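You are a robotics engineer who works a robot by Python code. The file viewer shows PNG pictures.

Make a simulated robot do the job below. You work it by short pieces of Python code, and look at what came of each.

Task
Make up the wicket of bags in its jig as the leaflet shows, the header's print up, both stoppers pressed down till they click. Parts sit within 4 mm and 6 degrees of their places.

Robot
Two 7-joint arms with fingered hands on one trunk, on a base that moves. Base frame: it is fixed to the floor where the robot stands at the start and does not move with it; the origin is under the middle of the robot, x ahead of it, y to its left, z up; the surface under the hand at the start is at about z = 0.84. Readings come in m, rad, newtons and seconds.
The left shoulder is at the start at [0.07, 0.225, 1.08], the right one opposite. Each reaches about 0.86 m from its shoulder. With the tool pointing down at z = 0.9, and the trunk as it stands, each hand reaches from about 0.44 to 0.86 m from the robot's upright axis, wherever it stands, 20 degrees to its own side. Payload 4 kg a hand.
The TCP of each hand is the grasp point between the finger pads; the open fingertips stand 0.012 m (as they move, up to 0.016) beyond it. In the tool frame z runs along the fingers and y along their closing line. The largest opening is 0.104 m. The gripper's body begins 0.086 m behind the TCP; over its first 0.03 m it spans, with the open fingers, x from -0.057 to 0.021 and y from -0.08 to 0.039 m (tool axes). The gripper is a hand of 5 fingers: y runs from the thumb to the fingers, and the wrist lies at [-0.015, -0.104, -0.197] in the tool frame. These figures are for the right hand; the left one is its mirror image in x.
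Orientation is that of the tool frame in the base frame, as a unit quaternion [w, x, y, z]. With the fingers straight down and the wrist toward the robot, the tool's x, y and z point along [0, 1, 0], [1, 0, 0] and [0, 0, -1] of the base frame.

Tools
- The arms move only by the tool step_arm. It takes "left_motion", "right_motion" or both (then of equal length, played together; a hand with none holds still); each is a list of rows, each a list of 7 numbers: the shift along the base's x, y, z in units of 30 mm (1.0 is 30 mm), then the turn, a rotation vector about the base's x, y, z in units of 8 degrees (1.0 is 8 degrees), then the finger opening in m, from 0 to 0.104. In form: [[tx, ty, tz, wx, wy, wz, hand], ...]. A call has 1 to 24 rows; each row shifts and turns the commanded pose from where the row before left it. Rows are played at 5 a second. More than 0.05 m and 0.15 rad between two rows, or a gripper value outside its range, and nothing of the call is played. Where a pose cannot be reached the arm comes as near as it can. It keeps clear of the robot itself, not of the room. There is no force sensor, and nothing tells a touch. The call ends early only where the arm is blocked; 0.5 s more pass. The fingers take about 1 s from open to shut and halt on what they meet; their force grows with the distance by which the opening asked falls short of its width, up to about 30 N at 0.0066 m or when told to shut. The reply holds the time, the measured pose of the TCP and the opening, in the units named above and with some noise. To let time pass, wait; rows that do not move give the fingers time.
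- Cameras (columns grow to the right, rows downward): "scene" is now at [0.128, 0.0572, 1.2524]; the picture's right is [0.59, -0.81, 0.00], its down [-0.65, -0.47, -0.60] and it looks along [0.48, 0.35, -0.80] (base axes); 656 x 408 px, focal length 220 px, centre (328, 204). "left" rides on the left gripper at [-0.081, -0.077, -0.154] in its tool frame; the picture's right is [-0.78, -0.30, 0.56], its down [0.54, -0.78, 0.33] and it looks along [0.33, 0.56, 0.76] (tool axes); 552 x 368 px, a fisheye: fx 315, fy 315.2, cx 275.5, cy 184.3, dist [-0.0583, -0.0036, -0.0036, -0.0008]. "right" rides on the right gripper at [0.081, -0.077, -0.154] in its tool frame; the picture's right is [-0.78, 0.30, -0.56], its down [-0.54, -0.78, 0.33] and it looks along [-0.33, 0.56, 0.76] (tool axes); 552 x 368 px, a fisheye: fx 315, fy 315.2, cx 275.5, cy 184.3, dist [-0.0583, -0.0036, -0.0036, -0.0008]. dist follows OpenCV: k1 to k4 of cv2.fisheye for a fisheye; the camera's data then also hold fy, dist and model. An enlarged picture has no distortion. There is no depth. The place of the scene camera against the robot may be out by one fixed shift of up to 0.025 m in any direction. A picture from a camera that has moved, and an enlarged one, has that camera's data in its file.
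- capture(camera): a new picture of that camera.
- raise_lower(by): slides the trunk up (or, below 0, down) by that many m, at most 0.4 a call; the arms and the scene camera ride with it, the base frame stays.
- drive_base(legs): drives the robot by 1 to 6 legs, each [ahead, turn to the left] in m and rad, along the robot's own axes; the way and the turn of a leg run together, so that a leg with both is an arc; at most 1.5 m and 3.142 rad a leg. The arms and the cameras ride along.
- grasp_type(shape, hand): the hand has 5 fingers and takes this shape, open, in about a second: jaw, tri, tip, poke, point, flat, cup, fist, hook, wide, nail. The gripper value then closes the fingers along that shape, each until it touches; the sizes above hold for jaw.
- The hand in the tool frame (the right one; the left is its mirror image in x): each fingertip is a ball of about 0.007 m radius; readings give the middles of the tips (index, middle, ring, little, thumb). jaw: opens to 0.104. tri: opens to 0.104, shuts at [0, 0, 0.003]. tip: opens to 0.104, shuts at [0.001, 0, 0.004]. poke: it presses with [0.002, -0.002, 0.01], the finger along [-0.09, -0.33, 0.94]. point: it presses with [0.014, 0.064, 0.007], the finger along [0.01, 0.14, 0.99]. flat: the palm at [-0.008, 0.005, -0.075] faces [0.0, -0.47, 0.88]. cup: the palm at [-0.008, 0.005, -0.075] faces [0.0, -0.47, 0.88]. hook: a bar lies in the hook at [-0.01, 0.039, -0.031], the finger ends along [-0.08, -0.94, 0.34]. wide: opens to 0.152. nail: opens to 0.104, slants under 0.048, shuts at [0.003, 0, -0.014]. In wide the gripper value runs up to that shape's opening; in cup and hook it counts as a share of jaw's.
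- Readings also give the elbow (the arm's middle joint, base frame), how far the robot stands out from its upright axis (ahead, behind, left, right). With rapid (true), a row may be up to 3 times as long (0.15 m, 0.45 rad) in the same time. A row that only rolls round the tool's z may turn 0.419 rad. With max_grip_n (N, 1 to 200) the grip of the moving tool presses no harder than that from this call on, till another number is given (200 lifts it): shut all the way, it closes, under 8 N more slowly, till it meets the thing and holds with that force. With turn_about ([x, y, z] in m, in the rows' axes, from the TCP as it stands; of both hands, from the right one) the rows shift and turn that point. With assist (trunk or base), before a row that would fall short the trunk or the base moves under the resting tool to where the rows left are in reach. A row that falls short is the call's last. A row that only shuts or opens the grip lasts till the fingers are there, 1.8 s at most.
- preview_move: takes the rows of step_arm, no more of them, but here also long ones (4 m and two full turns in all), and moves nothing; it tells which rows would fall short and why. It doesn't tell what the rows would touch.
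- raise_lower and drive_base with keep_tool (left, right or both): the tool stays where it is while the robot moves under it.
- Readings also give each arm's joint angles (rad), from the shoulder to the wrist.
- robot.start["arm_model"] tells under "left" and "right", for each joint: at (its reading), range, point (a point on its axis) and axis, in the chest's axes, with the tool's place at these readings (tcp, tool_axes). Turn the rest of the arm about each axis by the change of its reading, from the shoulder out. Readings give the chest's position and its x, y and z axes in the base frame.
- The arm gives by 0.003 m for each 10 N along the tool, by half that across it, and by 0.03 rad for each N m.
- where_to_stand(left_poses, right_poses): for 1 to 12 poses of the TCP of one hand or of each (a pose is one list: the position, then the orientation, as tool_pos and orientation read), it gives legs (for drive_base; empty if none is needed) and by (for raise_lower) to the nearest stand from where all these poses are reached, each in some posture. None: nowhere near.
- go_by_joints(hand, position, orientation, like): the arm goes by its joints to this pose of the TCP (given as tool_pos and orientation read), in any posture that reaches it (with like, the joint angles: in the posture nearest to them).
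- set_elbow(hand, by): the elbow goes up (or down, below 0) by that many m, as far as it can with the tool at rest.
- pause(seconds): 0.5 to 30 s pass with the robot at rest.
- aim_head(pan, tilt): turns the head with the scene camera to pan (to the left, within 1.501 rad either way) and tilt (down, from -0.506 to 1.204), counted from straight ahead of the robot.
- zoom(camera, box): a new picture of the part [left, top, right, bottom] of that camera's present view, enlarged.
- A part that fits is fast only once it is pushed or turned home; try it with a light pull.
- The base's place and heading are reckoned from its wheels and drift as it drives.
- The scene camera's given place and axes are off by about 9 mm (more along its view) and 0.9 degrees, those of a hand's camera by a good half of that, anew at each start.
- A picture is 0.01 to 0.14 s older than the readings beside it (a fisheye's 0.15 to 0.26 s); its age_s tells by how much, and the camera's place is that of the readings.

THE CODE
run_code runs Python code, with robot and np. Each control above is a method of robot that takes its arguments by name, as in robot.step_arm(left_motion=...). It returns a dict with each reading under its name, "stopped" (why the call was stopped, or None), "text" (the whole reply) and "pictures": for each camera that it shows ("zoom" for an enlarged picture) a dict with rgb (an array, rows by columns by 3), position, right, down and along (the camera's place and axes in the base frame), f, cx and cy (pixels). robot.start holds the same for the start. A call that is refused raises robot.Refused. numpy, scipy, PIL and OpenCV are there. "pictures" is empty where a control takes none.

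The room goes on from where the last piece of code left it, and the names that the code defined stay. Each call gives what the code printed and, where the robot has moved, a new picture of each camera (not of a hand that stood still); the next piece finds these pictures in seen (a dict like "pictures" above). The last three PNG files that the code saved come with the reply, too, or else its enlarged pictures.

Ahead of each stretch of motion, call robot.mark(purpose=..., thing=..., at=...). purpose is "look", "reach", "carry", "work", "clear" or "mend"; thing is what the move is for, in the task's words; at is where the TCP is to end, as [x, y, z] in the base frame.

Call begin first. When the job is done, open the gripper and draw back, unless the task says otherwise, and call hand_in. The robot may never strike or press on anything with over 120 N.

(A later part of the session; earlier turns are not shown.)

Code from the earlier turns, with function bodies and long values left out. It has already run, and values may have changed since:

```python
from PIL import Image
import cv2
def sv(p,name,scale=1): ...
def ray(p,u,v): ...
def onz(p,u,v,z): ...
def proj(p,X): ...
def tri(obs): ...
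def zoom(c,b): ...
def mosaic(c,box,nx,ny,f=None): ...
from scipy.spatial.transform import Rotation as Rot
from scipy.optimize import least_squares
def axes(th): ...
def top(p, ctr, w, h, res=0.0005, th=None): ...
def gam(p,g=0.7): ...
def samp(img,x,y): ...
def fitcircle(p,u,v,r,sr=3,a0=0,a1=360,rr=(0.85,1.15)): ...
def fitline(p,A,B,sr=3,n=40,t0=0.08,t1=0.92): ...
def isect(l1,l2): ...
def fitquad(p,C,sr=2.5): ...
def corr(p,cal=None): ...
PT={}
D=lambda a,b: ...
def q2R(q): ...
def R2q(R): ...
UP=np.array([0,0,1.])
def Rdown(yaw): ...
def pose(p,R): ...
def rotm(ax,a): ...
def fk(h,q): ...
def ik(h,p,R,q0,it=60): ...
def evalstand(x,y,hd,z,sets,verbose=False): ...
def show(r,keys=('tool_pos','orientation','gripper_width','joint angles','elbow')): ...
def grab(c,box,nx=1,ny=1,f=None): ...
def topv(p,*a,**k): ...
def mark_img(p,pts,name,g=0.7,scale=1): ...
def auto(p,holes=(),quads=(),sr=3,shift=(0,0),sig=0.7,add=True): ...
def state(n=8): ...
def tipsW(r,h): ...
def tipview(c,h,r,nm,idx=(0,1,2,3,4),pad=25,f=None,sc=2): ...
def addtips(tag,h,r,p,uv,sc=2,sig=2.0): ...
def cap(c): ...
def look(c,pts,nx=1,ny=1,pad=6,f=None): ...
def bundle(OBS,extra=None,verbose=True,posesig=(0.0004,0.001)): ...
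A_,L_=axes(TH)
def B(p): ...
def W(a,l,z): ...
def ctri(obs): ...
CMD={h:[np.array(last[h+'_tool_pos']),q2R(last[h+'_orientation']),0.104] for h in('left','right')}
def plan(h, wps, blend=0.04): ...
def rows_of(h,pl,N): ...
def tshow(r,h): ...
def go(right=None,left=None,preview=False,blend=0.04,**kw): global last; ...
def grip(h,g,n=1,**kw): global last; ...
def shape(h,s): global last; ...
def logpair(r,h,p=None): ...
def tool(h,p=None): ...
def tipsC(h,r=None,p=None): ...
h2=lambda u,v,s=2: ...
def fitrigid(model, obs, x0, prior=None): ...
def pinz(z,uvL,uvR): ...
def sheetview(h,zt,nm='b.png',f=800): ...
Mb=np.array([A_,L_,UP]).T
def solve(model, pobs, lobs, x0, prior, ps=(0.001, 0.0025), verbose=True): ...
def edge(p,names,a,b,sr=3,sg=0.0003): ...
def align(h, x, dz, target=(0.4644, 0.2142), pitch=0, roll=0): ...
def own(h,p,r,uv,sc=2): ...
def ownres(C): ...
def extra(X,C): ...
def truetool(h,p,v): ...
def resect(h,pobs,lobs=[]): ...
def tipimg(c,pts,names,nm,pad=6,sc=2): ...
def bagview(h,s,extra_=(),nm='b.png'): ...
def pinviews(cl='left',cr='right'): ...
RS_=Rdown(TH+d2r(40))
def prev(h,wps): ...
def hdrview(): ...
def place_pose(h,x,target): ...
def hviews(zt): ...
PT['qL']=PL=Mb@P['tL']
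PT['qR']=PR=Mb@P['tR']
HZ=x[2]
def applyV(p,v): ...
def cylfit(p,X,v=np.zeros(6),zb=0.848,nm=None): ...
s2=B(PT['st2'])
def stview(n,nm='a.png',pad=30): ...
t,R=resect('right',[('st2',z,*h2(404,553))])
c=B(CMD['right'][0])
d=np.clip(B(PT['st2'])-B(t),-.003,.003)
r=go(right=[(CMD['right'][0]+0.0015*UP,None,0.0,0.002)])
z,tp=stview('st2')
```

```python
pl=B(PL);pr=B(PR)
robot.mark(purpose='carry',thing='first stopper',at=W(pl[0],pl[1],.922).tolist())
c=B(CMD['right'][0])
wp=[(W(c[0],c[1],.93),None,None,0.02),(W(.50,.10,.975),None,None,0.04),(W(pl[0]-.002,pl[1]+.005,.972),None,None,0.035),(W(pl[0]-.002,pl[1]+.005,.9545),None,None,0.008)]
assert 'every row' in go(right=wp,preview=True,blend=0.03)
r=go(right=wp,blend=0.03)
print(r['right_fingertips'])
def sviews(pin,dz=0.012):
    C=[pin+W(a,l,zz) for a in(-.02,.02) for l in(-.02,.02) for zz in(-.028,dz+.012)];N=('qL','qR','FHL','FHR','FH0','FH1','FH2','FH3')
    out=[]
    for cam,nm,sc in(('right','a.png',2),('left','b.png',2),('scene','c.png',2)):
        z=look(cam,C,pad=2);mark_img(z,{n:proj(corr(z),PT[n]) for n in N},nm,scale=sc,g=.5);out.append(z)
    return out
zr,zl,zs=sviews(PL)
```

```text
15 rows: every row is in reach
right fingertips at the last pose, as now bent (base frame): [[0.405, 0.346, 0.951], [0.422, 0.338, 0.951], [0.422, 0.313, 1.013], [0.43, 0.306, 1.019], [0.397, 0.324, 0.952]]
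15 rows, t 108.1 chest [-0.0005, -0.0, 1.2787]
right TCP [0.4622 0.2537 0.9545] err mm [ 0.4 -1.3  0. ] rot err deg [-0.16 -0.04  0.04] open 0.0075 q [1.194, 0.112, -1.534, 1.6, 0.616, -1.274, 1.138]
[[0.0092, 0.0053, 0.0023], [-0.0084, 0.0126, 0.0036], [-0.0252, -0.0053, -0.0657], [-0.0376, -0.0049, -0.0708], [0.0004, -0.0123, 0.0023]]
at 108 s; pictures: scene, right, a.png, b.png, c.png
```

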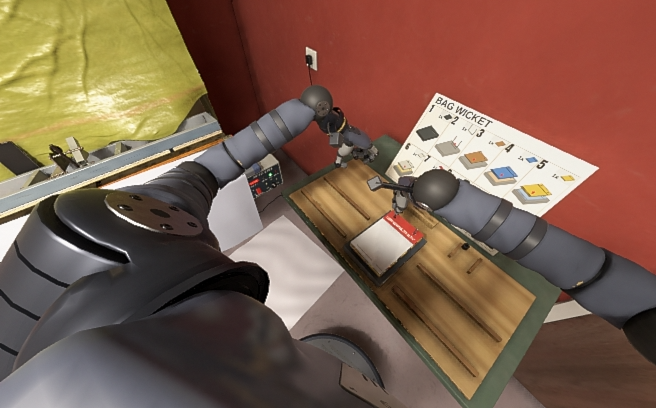

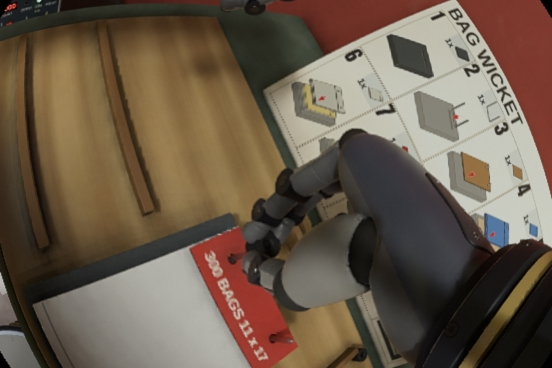

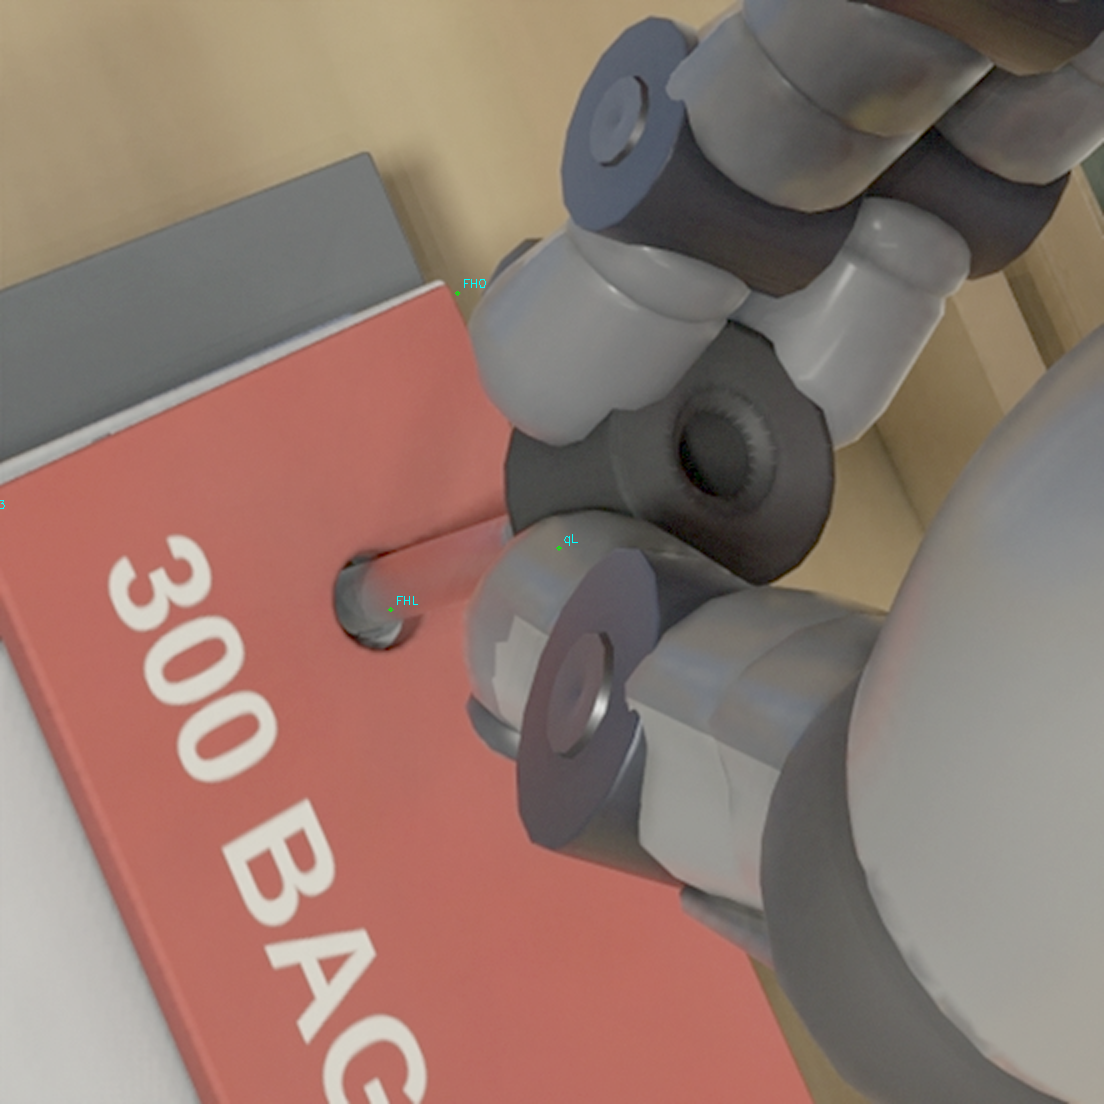

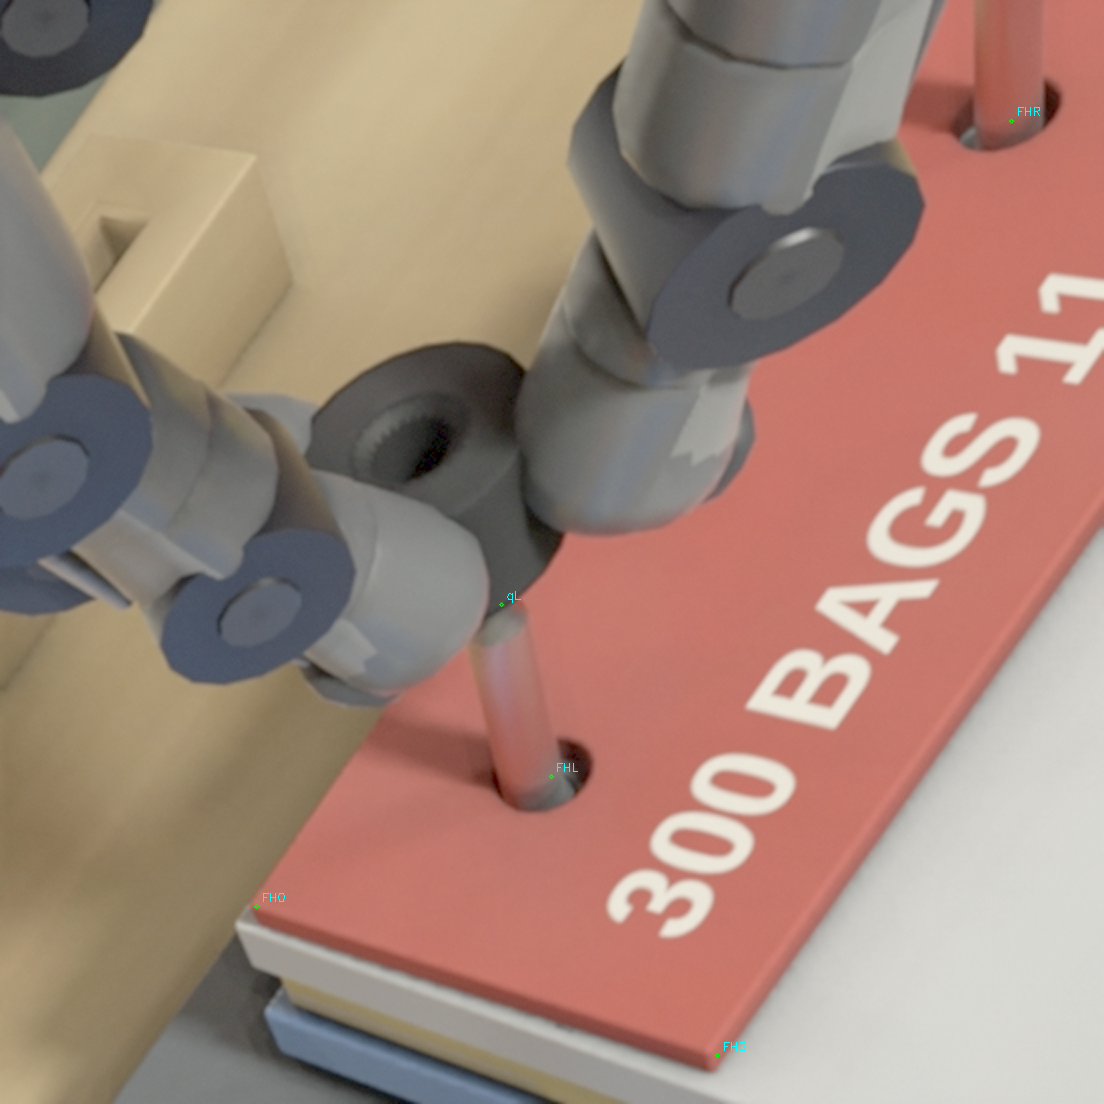

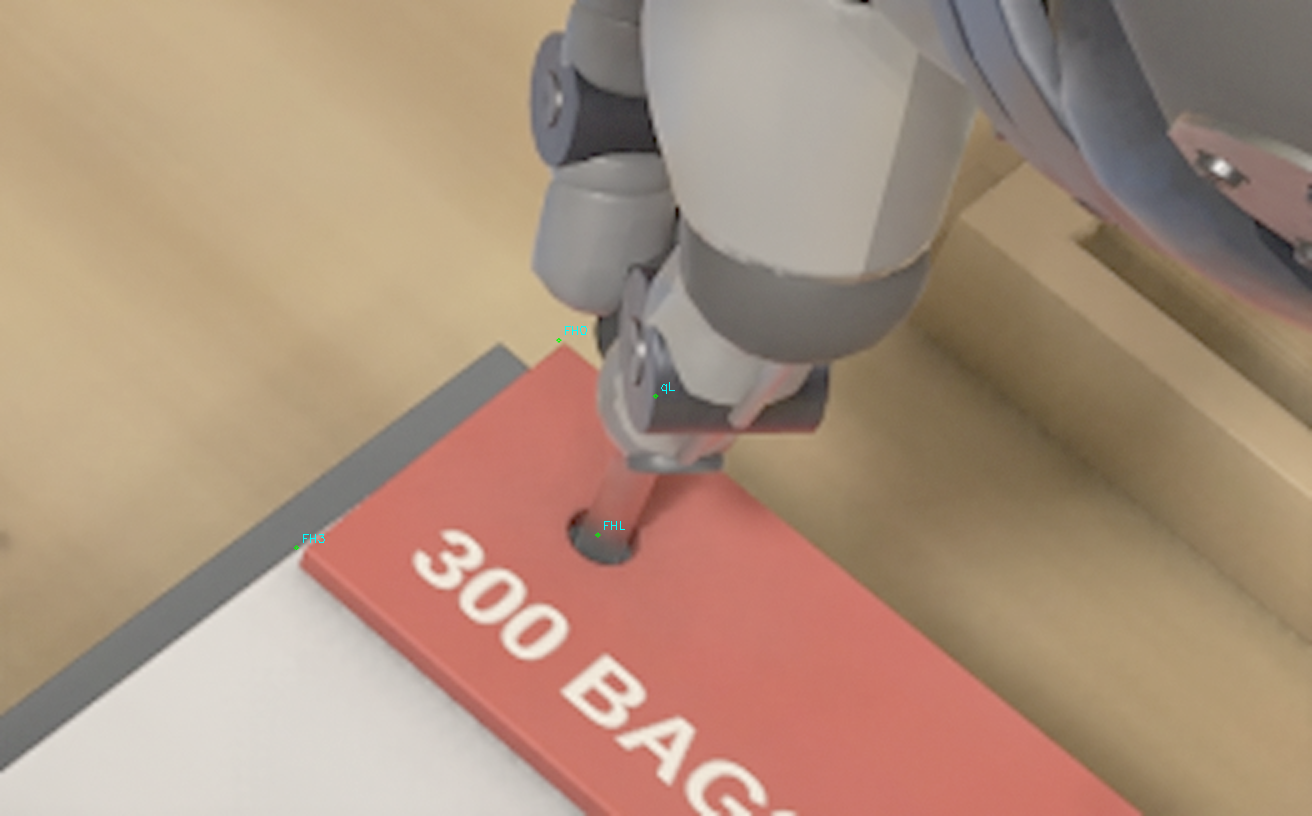

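```python
def stopfit(stat,ctr,rims,x0):
    _,_,V=solve({'_':(0,0,0)},stat,[],[0]*6,[1]*6,verbose=False)
    for k,v in V.items(): print(k,(1000*B(v[:3])).round(1),np.degrees(B(v[3:])).round(2))
    RC=[ray(applyV(p,V[p['cam']]),*h2(u,v)) for p,u,v in ctr];RRm=[(ray(applyV(p,V[p['cam']]),*h2(u,v)),hh) for p,hh,L in rims for u,v in L]
    def geo(x):
        n=Mb@np.array([x[3],x[4],1]);return Mb@x[:3],n/np.linalg.norm(n)
    def res(x):
        C,n=geo(x);out=[]
        for o,d in RC: out+=list(np.cross(C-o,d)/0.0003)
        for (o,d),hh in RRm:
            c=C-hh*n;X=o+d*((c-o)@n)/(d@n);out.append((np.linalg.norm(X-c)-0.0089)/0.0003)
        return np.r_[out,x[3:]/0.3]
    s=least_squares(res,np.r_[x0,0,0],x_scale=0.001,loss='soft_l1',f_scale=2);C,n=geo(s.x);sd=np.sqrt(np.diag(np.linalg.inv(s.jac.T@s.jac)))
    print('top',B(C),'bottom',B(C-0.013*n),'tilt deg toward a,l',np.degrees(s.x[3:]).round(1),'sd',(sd[:3]*1000).round(1),np.degrees(sd[3:]).round(1),'res',s.fun.round(1))
    return C,n,V
stat=[('FH0',zr,*h2(442,286)),('FHL',zr,*h2(373,601)),('jig0',zr,*h2(368,152)),('FH0',zl,*h2(253,902)),('FH3',zl,*h2(712,1053)),('FHL',zl,*h2(543,775)),('FHR',zl,*h2(1006,116))]
C,n,V=stopfit(stat,[(zr,722,450),(zl,414,440)],[(zr,0,[(833,480),(826,418),(810,545),(770,582),(735,321),(612,450),(625,490)]),(zr,.013,[(505,470),(513,430),(510,510)]),
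 (zl,0,[(311,430),(330,398),(380,358),(455,342),(500,350),(525,372),(505,478),(470,502)]),(zl,.013,[(562,540),(545,572),(522,595)])],[pl[0],pl[1],.954])
print(pl);t,R=truetool('right',zr,V['right']);print('TCP',B(t),1000*B(t-CMD['right'][0]),'top in tool',R.T@(C-t),R.T@n)
```

```text
right [ 0.6 -0.8  0.4] [-0.06 -0.02  0.  ]
left [-0.2 -0.1 -0.2] [ 0.02  0.04 -0.01]
top [0.466  0.2516 0.9557] bottom [0.4655 0.2516 0.9427] tilt deg toward a,l [2.1 0.2] sd [0.2 0.2 0.4] [1.  1.9] res [-0.1  1.1 -0.  -0.2  0.2 -0.2 -0.7 -0.6 -0.9  0.2 -0.7  0.2 -0.7  0.3  0.   0.1 -1.3  0.5  2.   0.2 -0.3 -1.   0.3 -1.  -0.6 -0.3 -0.4  0.1  0. ]
[0.4638 0.25   0.9338]
TCP [0.4629 0.2525 0.9557] [ 1.0652 -2.4373  1.1609] top in tool [-0.0027  0.0018 -0.0001] [-0.0242  0.0286 -0.9992]
at 108 s; pictures: none, as the robot has not moved
```

```python
def stop_align(C,n,pin,dz):
    b=C-0.013*n;ax=np.cross(n,UP)*0.7;Rc=Rot.from_rotvec(ax).as_matrix()
    b2=np.array([pin[0],pin[1],b[2]+dz]);return b2+Rc@(CMD['right'][0]-b),Rc@CMD['right'][1]
p1,R1=stop_align(C,n,PL,-0.005);p2,_=stop_align(C,n,PL,-0.022)
r=go(right=[(p1,R1,None,0.005),(p2,None,None,0.004)],blend=0.002)
print(r['right_fingertips'])
zr,zl,zs=sviews(PL,0.003)
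```

```text
6 rows, t 109.9 chest [-0.0005, -0.0, 1.2787]
right TCP [0.4611 0.2512 0.9325] err mm [ 1.3 -2.2  0.1] rot err deg [-0.16  0.12  0.04] open 0.0085 q [1.155, 0.113, -1.562, 1.59, 0.548, -1.246, 1.161]
[[0.008, 0.0052, 0.0028], [-0.0099, 0.0119, 0.0042], [-0.0252, -0.0053, -0.0657], [-0.0376, -0.0049, -0.0708], [0.0004, -0.0123, 0.0023]]
at 110 s; pictures: scene, right, a.png, b.png, c.png
```

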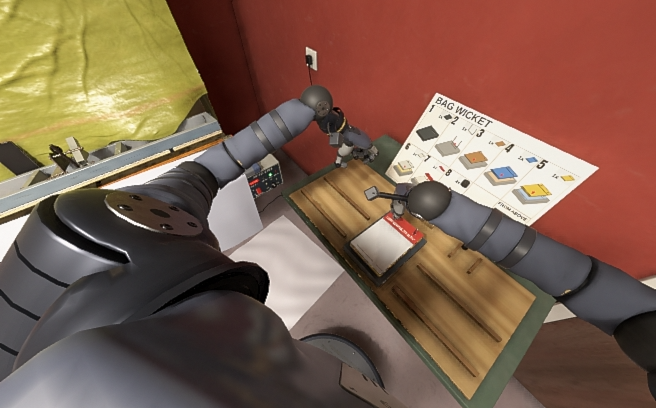

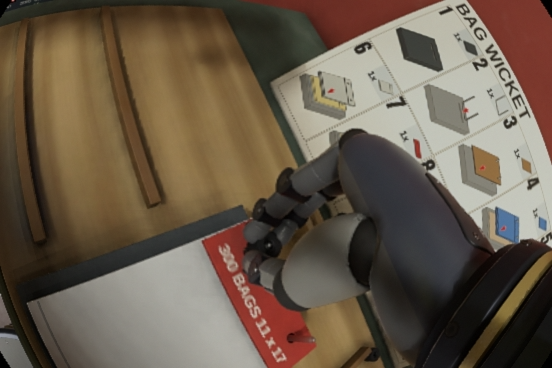

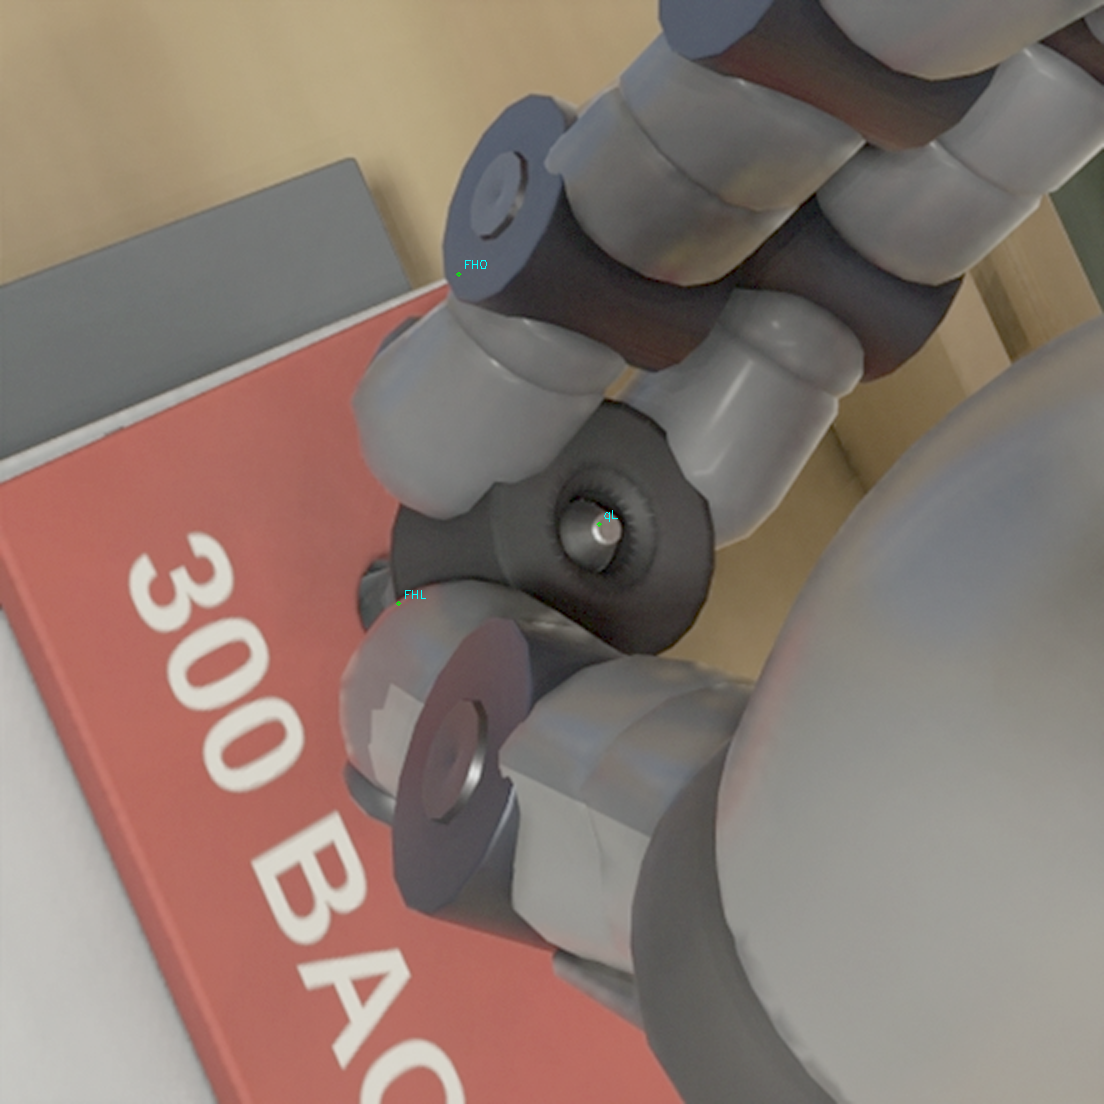

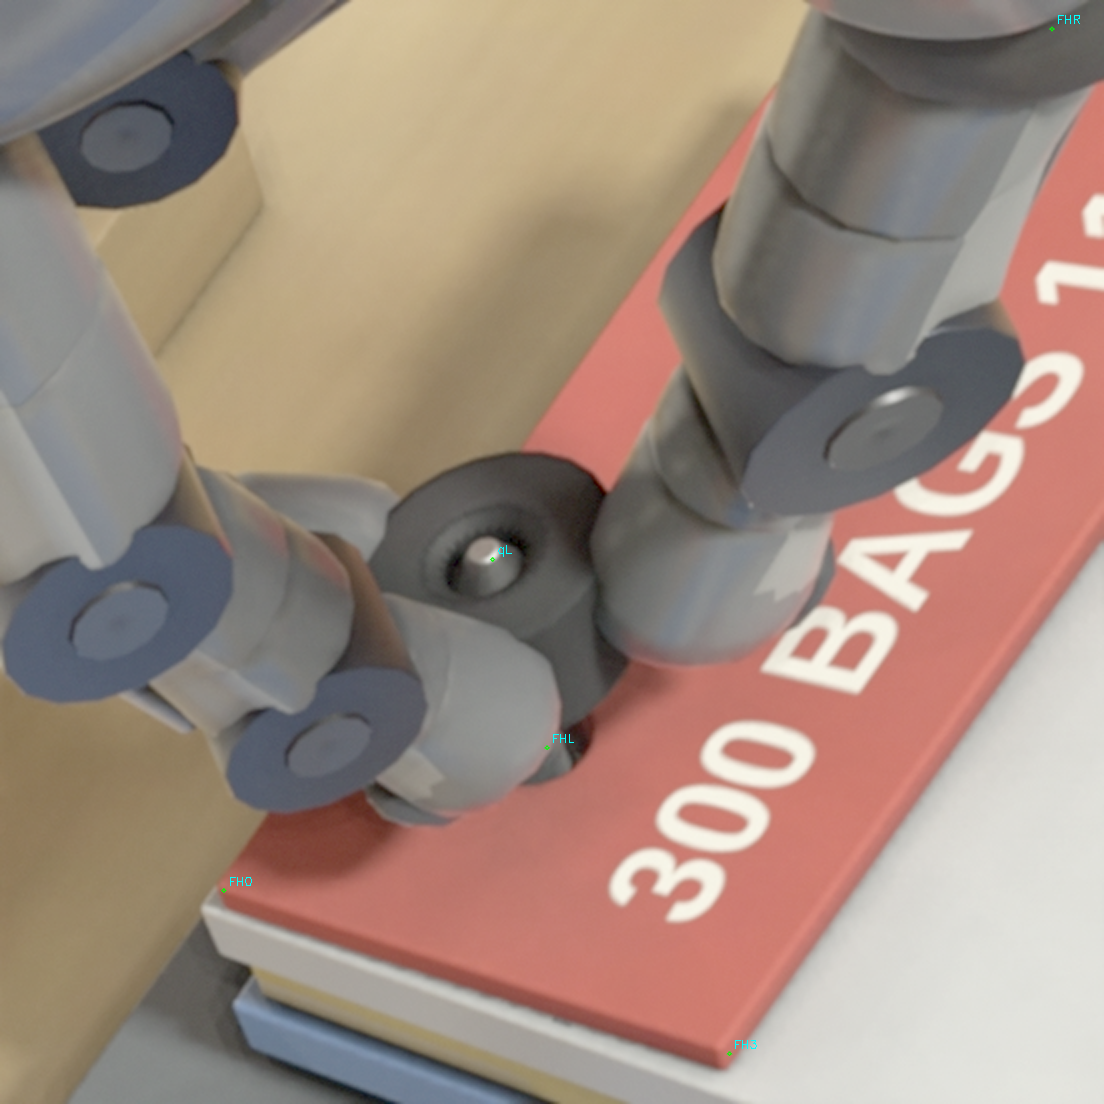

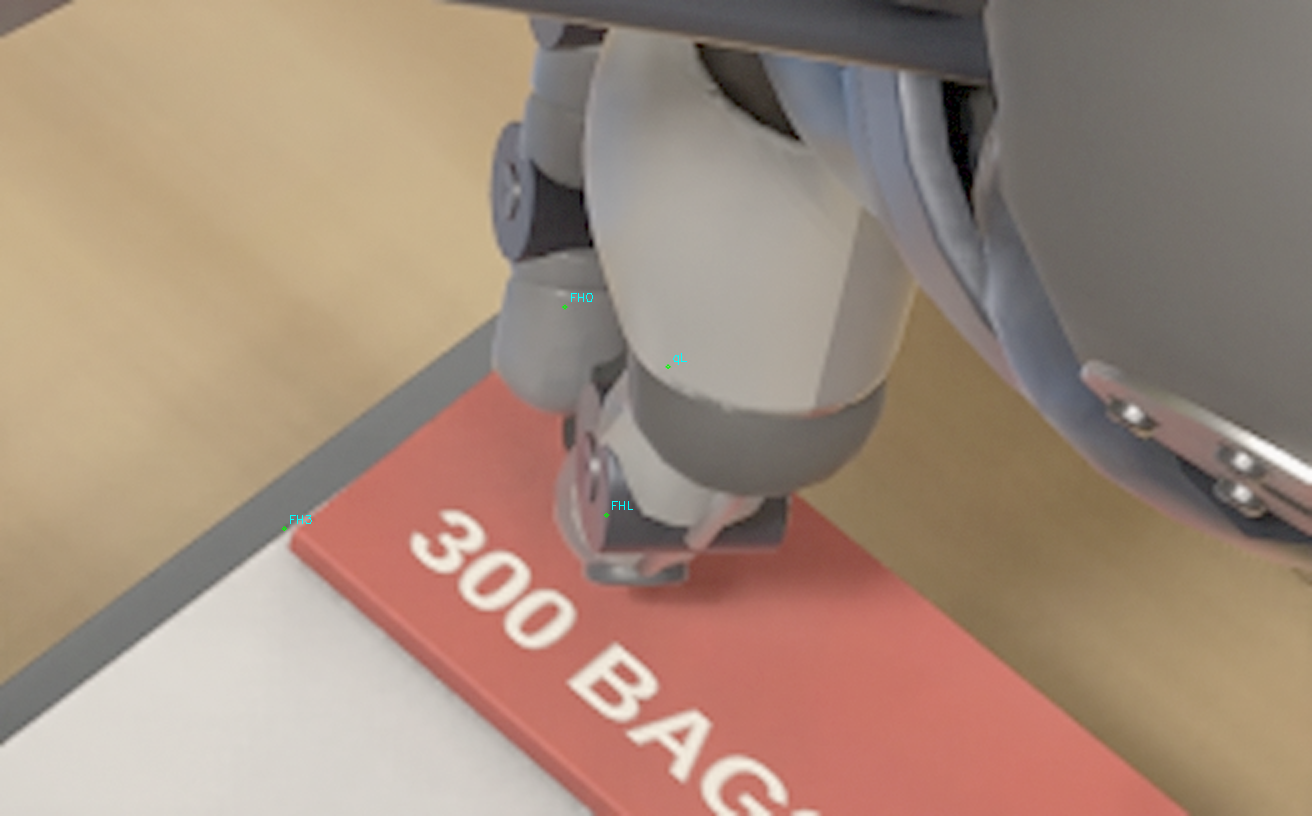

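```python
zl_ref=zl;Zc0=CMD['right'][0][2]
robot.mark(purpose='work',thing='first stopper',at=(CMD['right'][0]-0.0172*UP).tolist())
r=go(right=[(CMD['right'][0]-0.0172*UP+0.0005*A_,None,None,0.004)])
print(r['right_fingertips'])
zr,zl,zs=sviews(PL,0.003)
def ringimg(z,pin,zs_,nm,v=None):
    c=corr(z) if v is None else applyV(z,v);im=cv2.resize(gam(z,.5)['rgb'],None,fx=2,fy=2,interpolation=cv2.INTER_CUBIC)
    for zz,col in zs_:
        for t_ in np.linspace(0,2*np.pi,48):
            u=2*(proj(c,np.array([pin[0]+.0089*np.cos(t_),pin[1]+.0089*np.sin(t_),zz]))+.5)-.5;cv2.circle(im,(int(round(u[0])),int(round(u[1]))),1,col,-1)
    Image.fromarray(im).save(nm)
ringimg(zl,PL,[(HZ+.013,(0,255,0)),(HZ,(0,255,255))],'b.png')
```

```text
5 rows, t 111.2 chest [-0.0023, 0.0002, 1.2799]
right TCP [0.4604 0.2508 0.921 ] err mm [ 0.  -2.5  5.8] rot err deg [0.2  0.05 0.15] open 0.008 q [1.131, 0.113, -1.573, 1.571, 0.522, -1.22, 1.162]
[[0.008, 0.0052, 0.0028], [-0.0102, 0.0134, 0.0035], [-0.0252, -0.0053, -0.0657], [-0.0376, -0.0049, -0.0708], [-0.0004, -0.0117, 0.0017]]
at 111 s; pictures: scene, right, a.png, c.png, b.png
```

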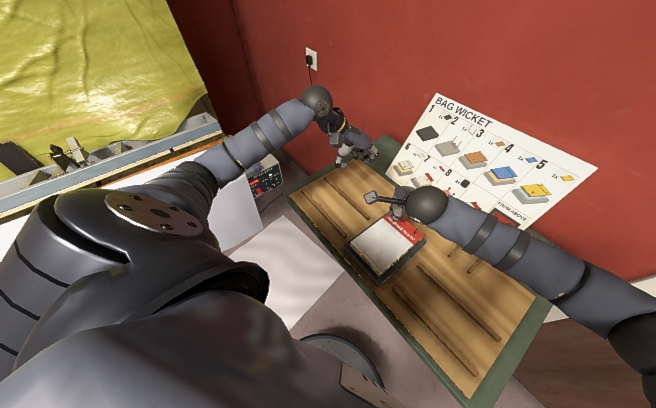

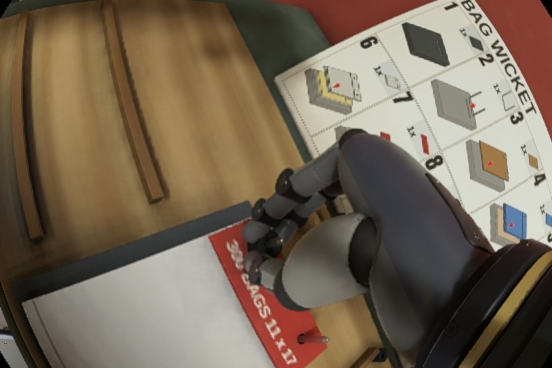

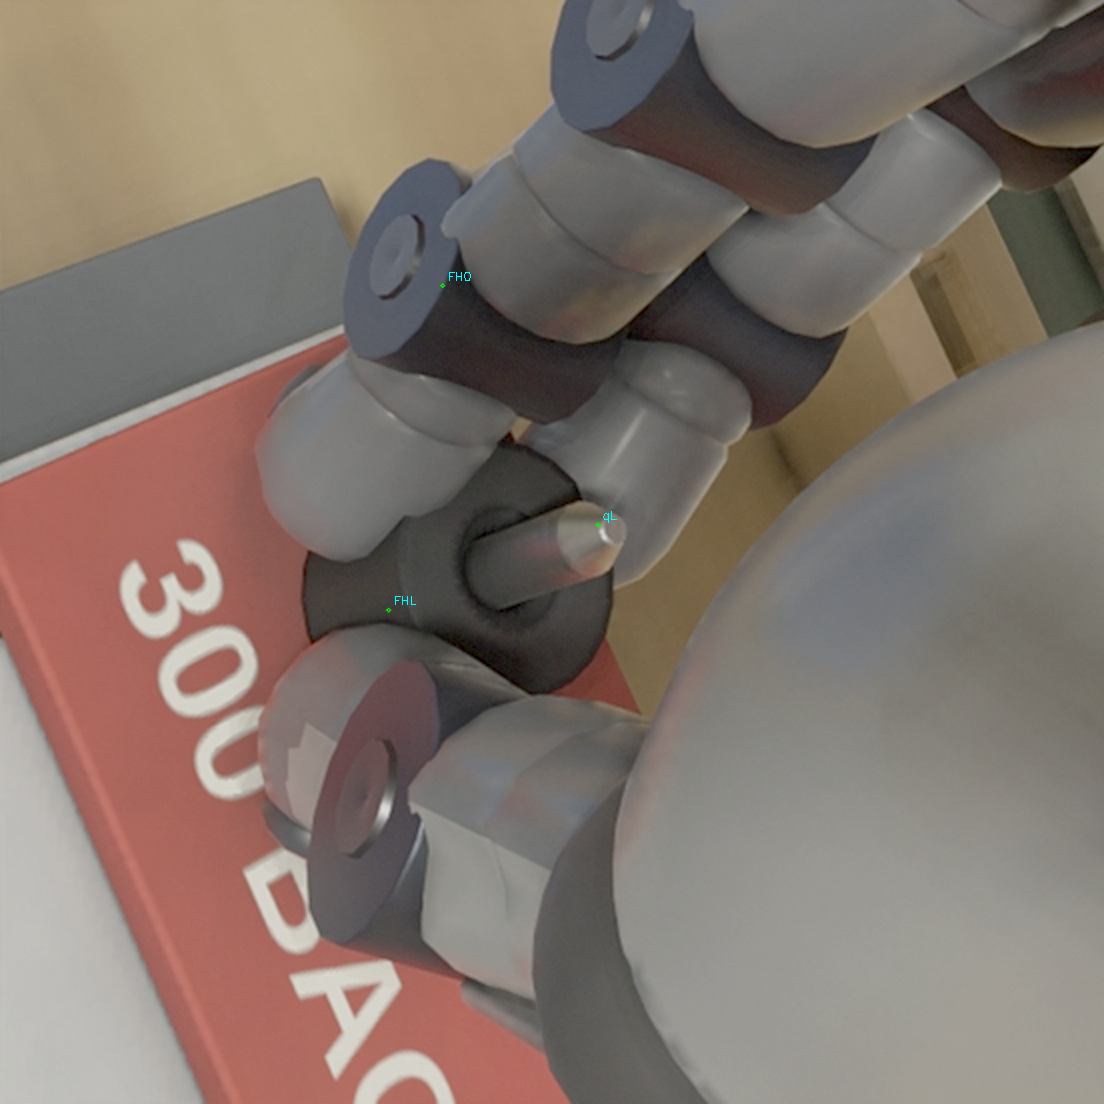

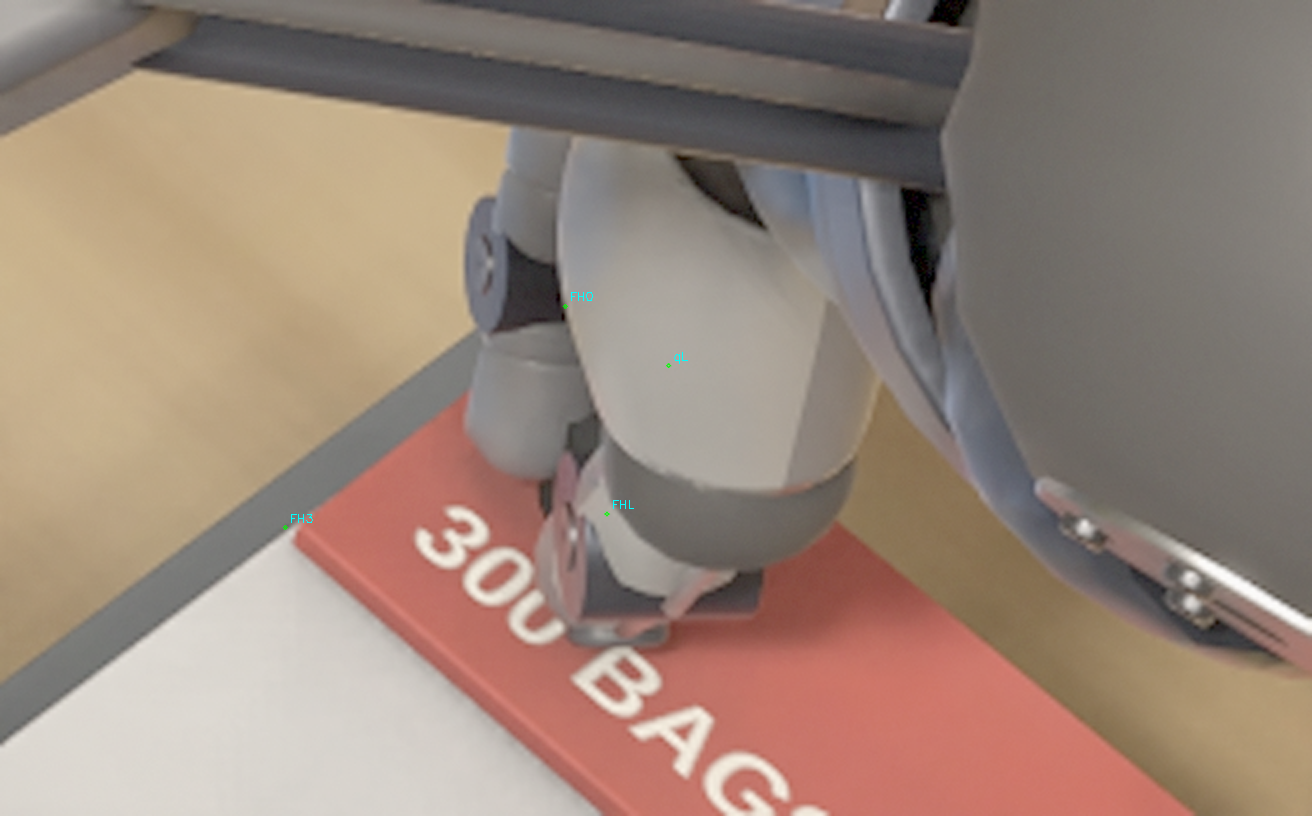

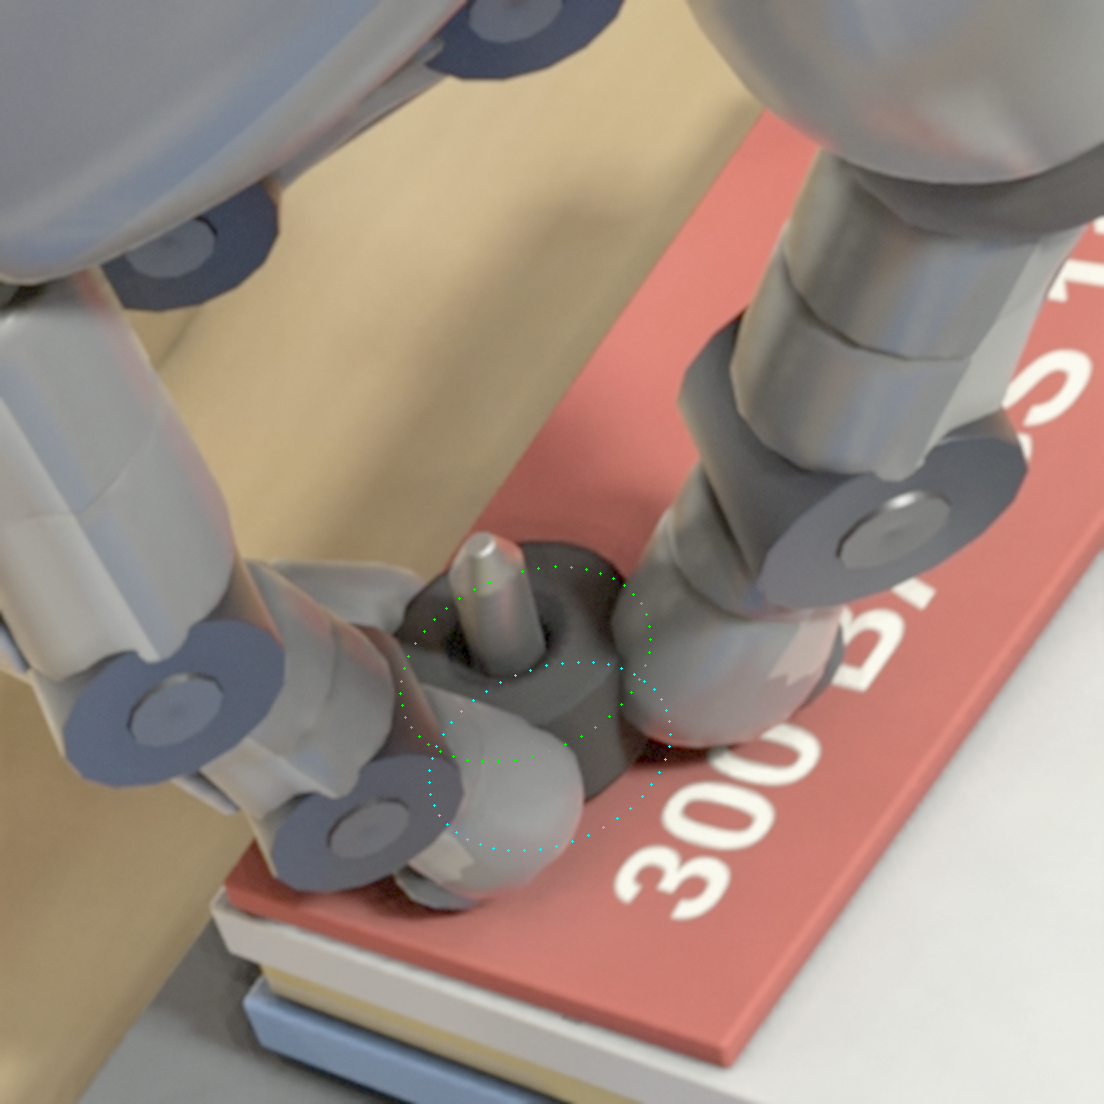

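```python
stat=[('jig0',zr,*h2(318,177)),('qL',zr,*h2(612,532),.0007),('FH0',zl,*h2(226,885)),('FH3',zl,*h2(731,1049)),('qL',zl,*h2(483,544),.0007)]
C,n,V=stopfit(stat,[(zr,509,566),(zl,509,637)],[(zr,0,[(612,595),(590,660),(548,692),(510,441),(550,460),(400,545),(408,610)]),(zr,.013,[(303,595),(306,555),(310,638)]),
 (zl,0,[(403,618),(440,577),(545,541),(590,551),(622,578),(560,712),(600,682)]),(zl,.013,[(645,740),(620,775),(588,798)])],[pl[0],pl[1],.921])
z=look('left',[PL+W(a,l,zz) for a in(-.014,.014) for l in(-.014,.014) for zz in(-.028,-.012)],pad=0);sv(gam(z,.45),'a.png',2)
```

```text
right [ 0.2  0.2 -0.2] [ 0.   -0.04 -0.02]
left [-0.2  0.2 -0.4] [ 0.03  0.03 -0.01]
top [0.4651 0.2494 0.9215] bottom [0.4653 0.2497 0.9085] tilt deg toward a,l [-0.9 -1. ] sd [0.2 0.2 0.4] [1.  1.9] res [ 0.2 -0.1  0.1 -0.4  0.2 -0.3 -0.   0.  -0.2  0.2 -0.2  0.   0.5 -0.1  0.2  0.1 -1.  -0.4  0.2 -0.2 -0.5 -0.4 -0.5  0.  -0.3 -1.  -0.  -0.1]
at 111 s; pictures: a.png
```

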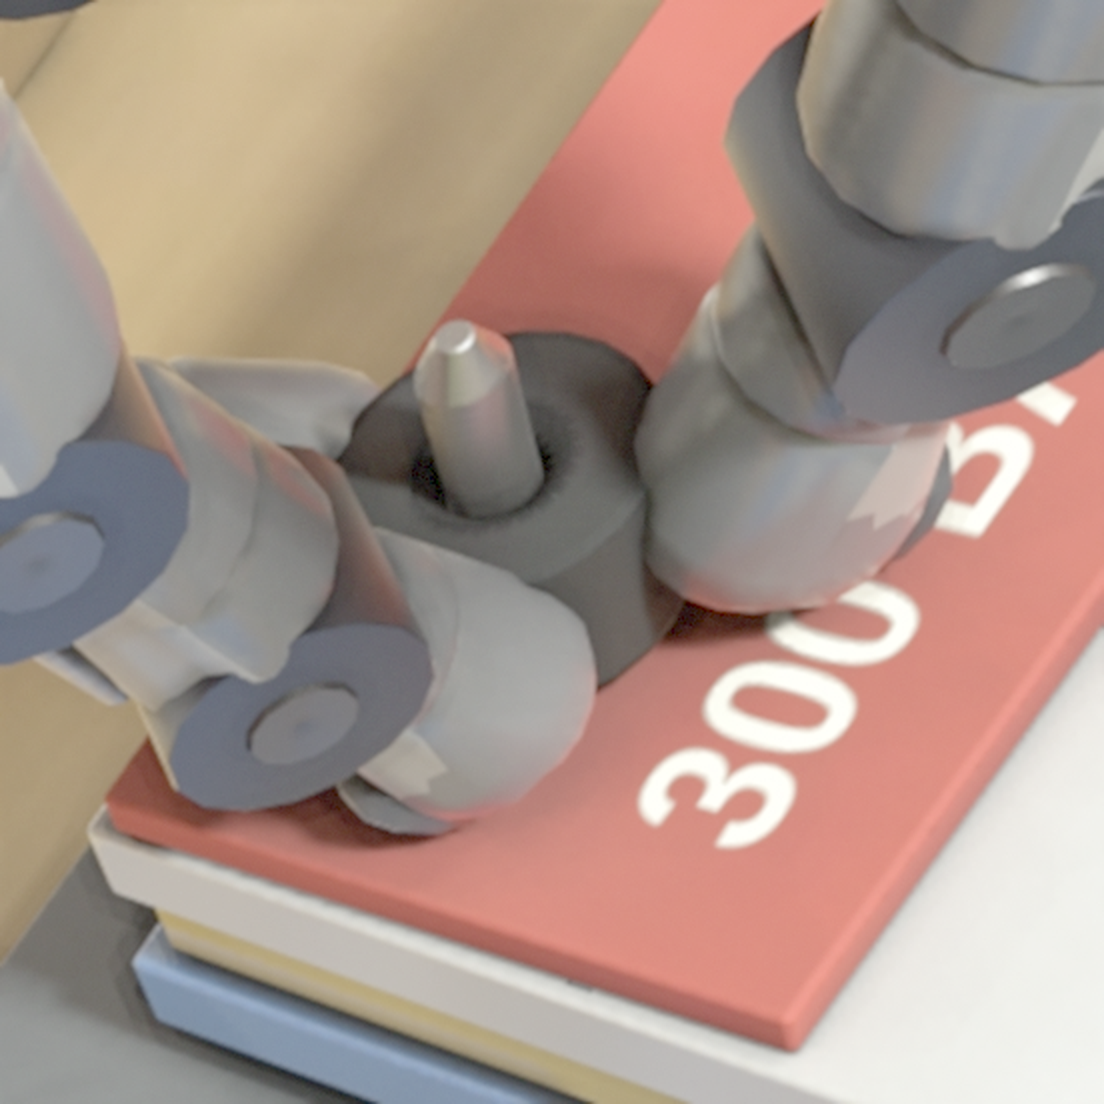

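```python
zA=z
r=go(right=[(CMD['right'][0]-0.005*UP,None,None,0.003)])
print(r['right_fingertips'])
z=look('left',[PL+W(a,l,zz) for a in(-.014,.014) for l in(-.014,.014) for zz in(-.028,-.012)],pad=0);sv(gam(z,.45),'a.png',2)
print(z['f'],z['cx'],z['cy'],zA['f'],zA['cx'],zA['cy'])
zr=look('right',[PL+W(a,l,zz) for a in(-.014,.014) for l in(-.014,.014) for zz in(-.028,0)],pad=0);sv(gam(zr,.45),'b.png',2)
```

```text
2 rows, t 111.9 chest [-0.0018, -0.0008, 1.2789]
right TCP [0.4603 0.2512 0.9208] err mm [ 0.  -2.1 10.6] rot err deg [0.2  0.05 0.15] open 0.0084 q [1.129, 0.11, -1.571, 1.566, 0.522, -1.216, 1.159]
[[0.008, 0.0052, 0.0028], [-0.0102, 0.0134, 0.0035], [-0.0252, -0.0053, -0.0657], [-0.0376, -0.0049, -0.0708], [-0.0004, -0.0117, 0.0017]]
2059.2 -837.9 941.4 2059.2 -837.9 941.4
at 112 s; pictures: scene, a.png, b.png
```

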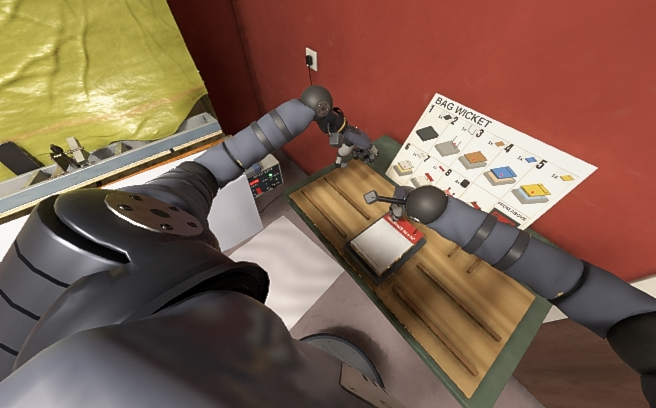

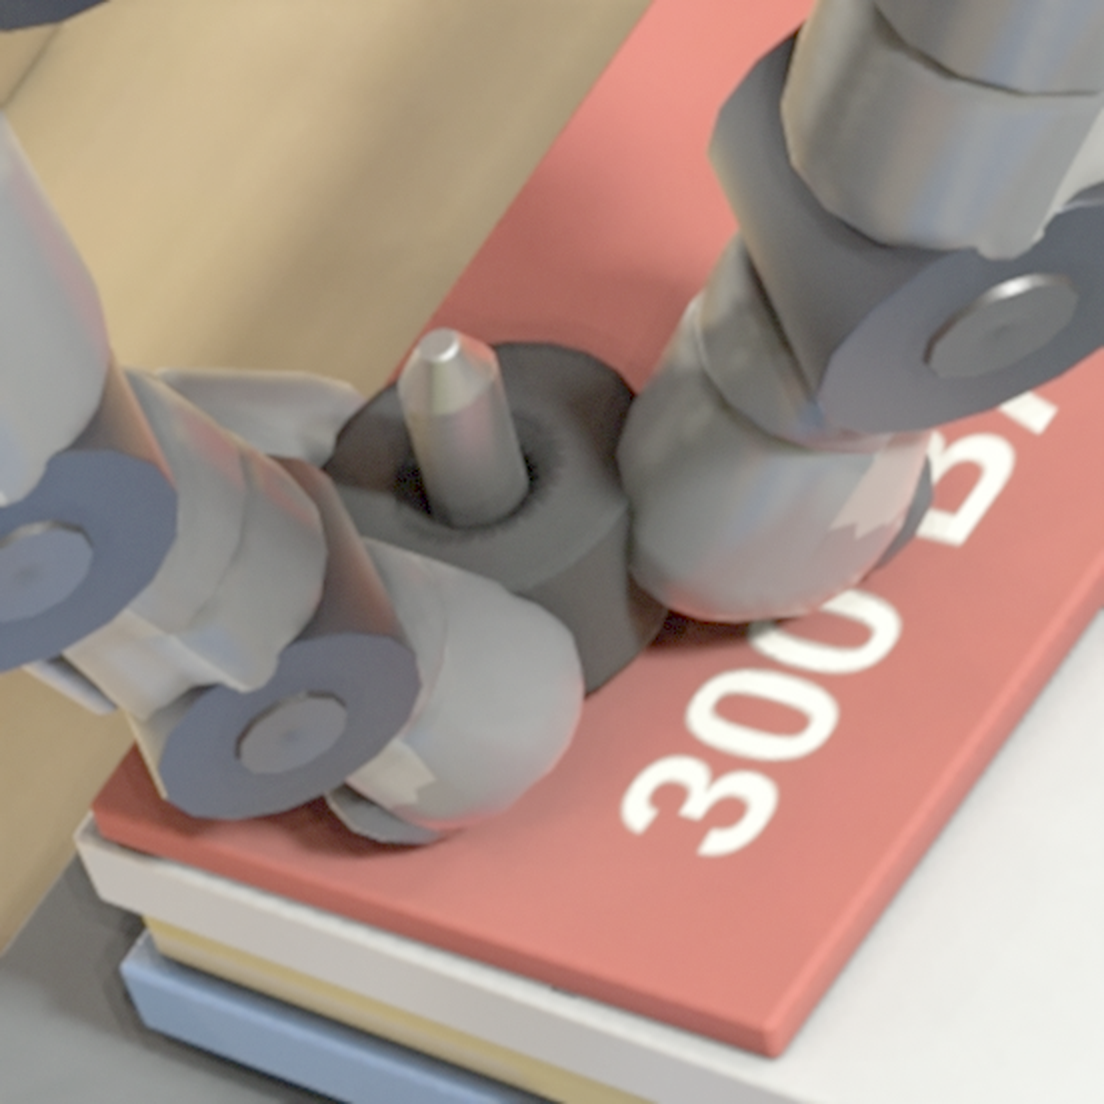

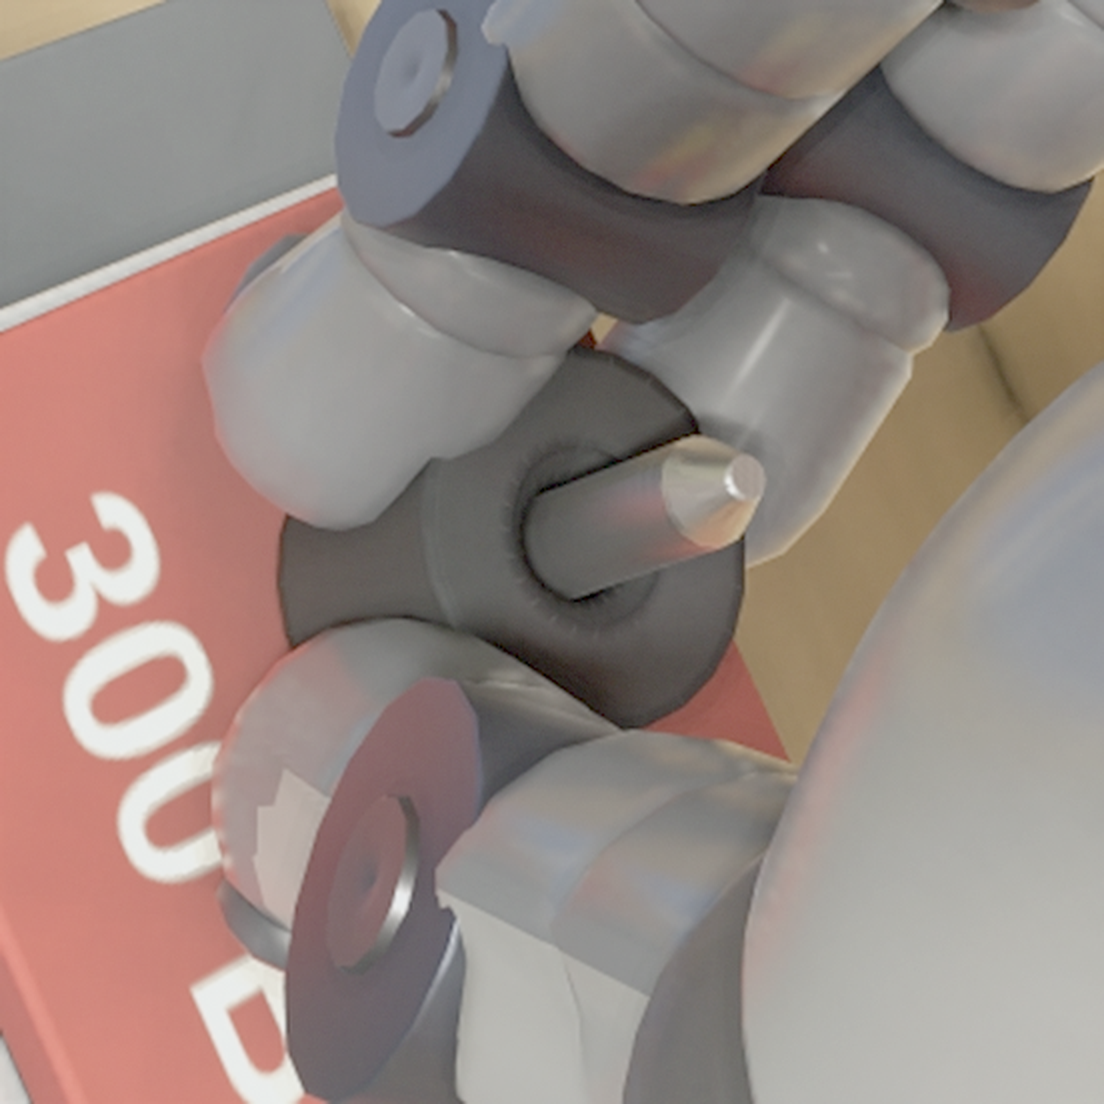

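```python
r=go(right=[(CMD['right'][0]+0.0135*UP,None,None,0.004)])
print(r['right_fingertips'])
z=look('left',[PL+W(a,l,zz) for a in(-.014,.014) for l in(-.014,.014) for zz in(-.028,-.012)],pad=0);sv(gam(z,.45),'a.png',2)
print(z['f'],z['cx'],z['cy'])
zr=look('right',[p_+W(a,l,zz) for p_ in(PL,PR) for a in(-.014,.014) for l in(-.014,.014) for zz in(-.028,0)],pad=0);mark_img(zr,{n:proj(corr(zr),PT[n]) for n in('qL','qR','FHR')},'b.png',g=.5,scale=2)
```

```text
4 rows, t 113.0 chest [0.0017, 0.0003, 1.2788]
right TCP [0.4609 0.2502 0.9243] err mm [ 0.6 -3.2  0.6] rot err deg [-0.22  0.03  0.04] open 0.0083 q [1.152, 0.117, -1.581, 1.583, 0.541, -1.229, 1.171]
[[0.008, 0.0052, 0.0028], [-0.0102, 0.0134, 0.0035], [-0.0252, -0.0053, -0.0657], [-0.0376, -0.0049, -0.0708], [-0.0004, -0.0117, 0.0017]]
2059.2 -848.0 946.9
at 113 s; pictures: scene, a.png, b.png
```

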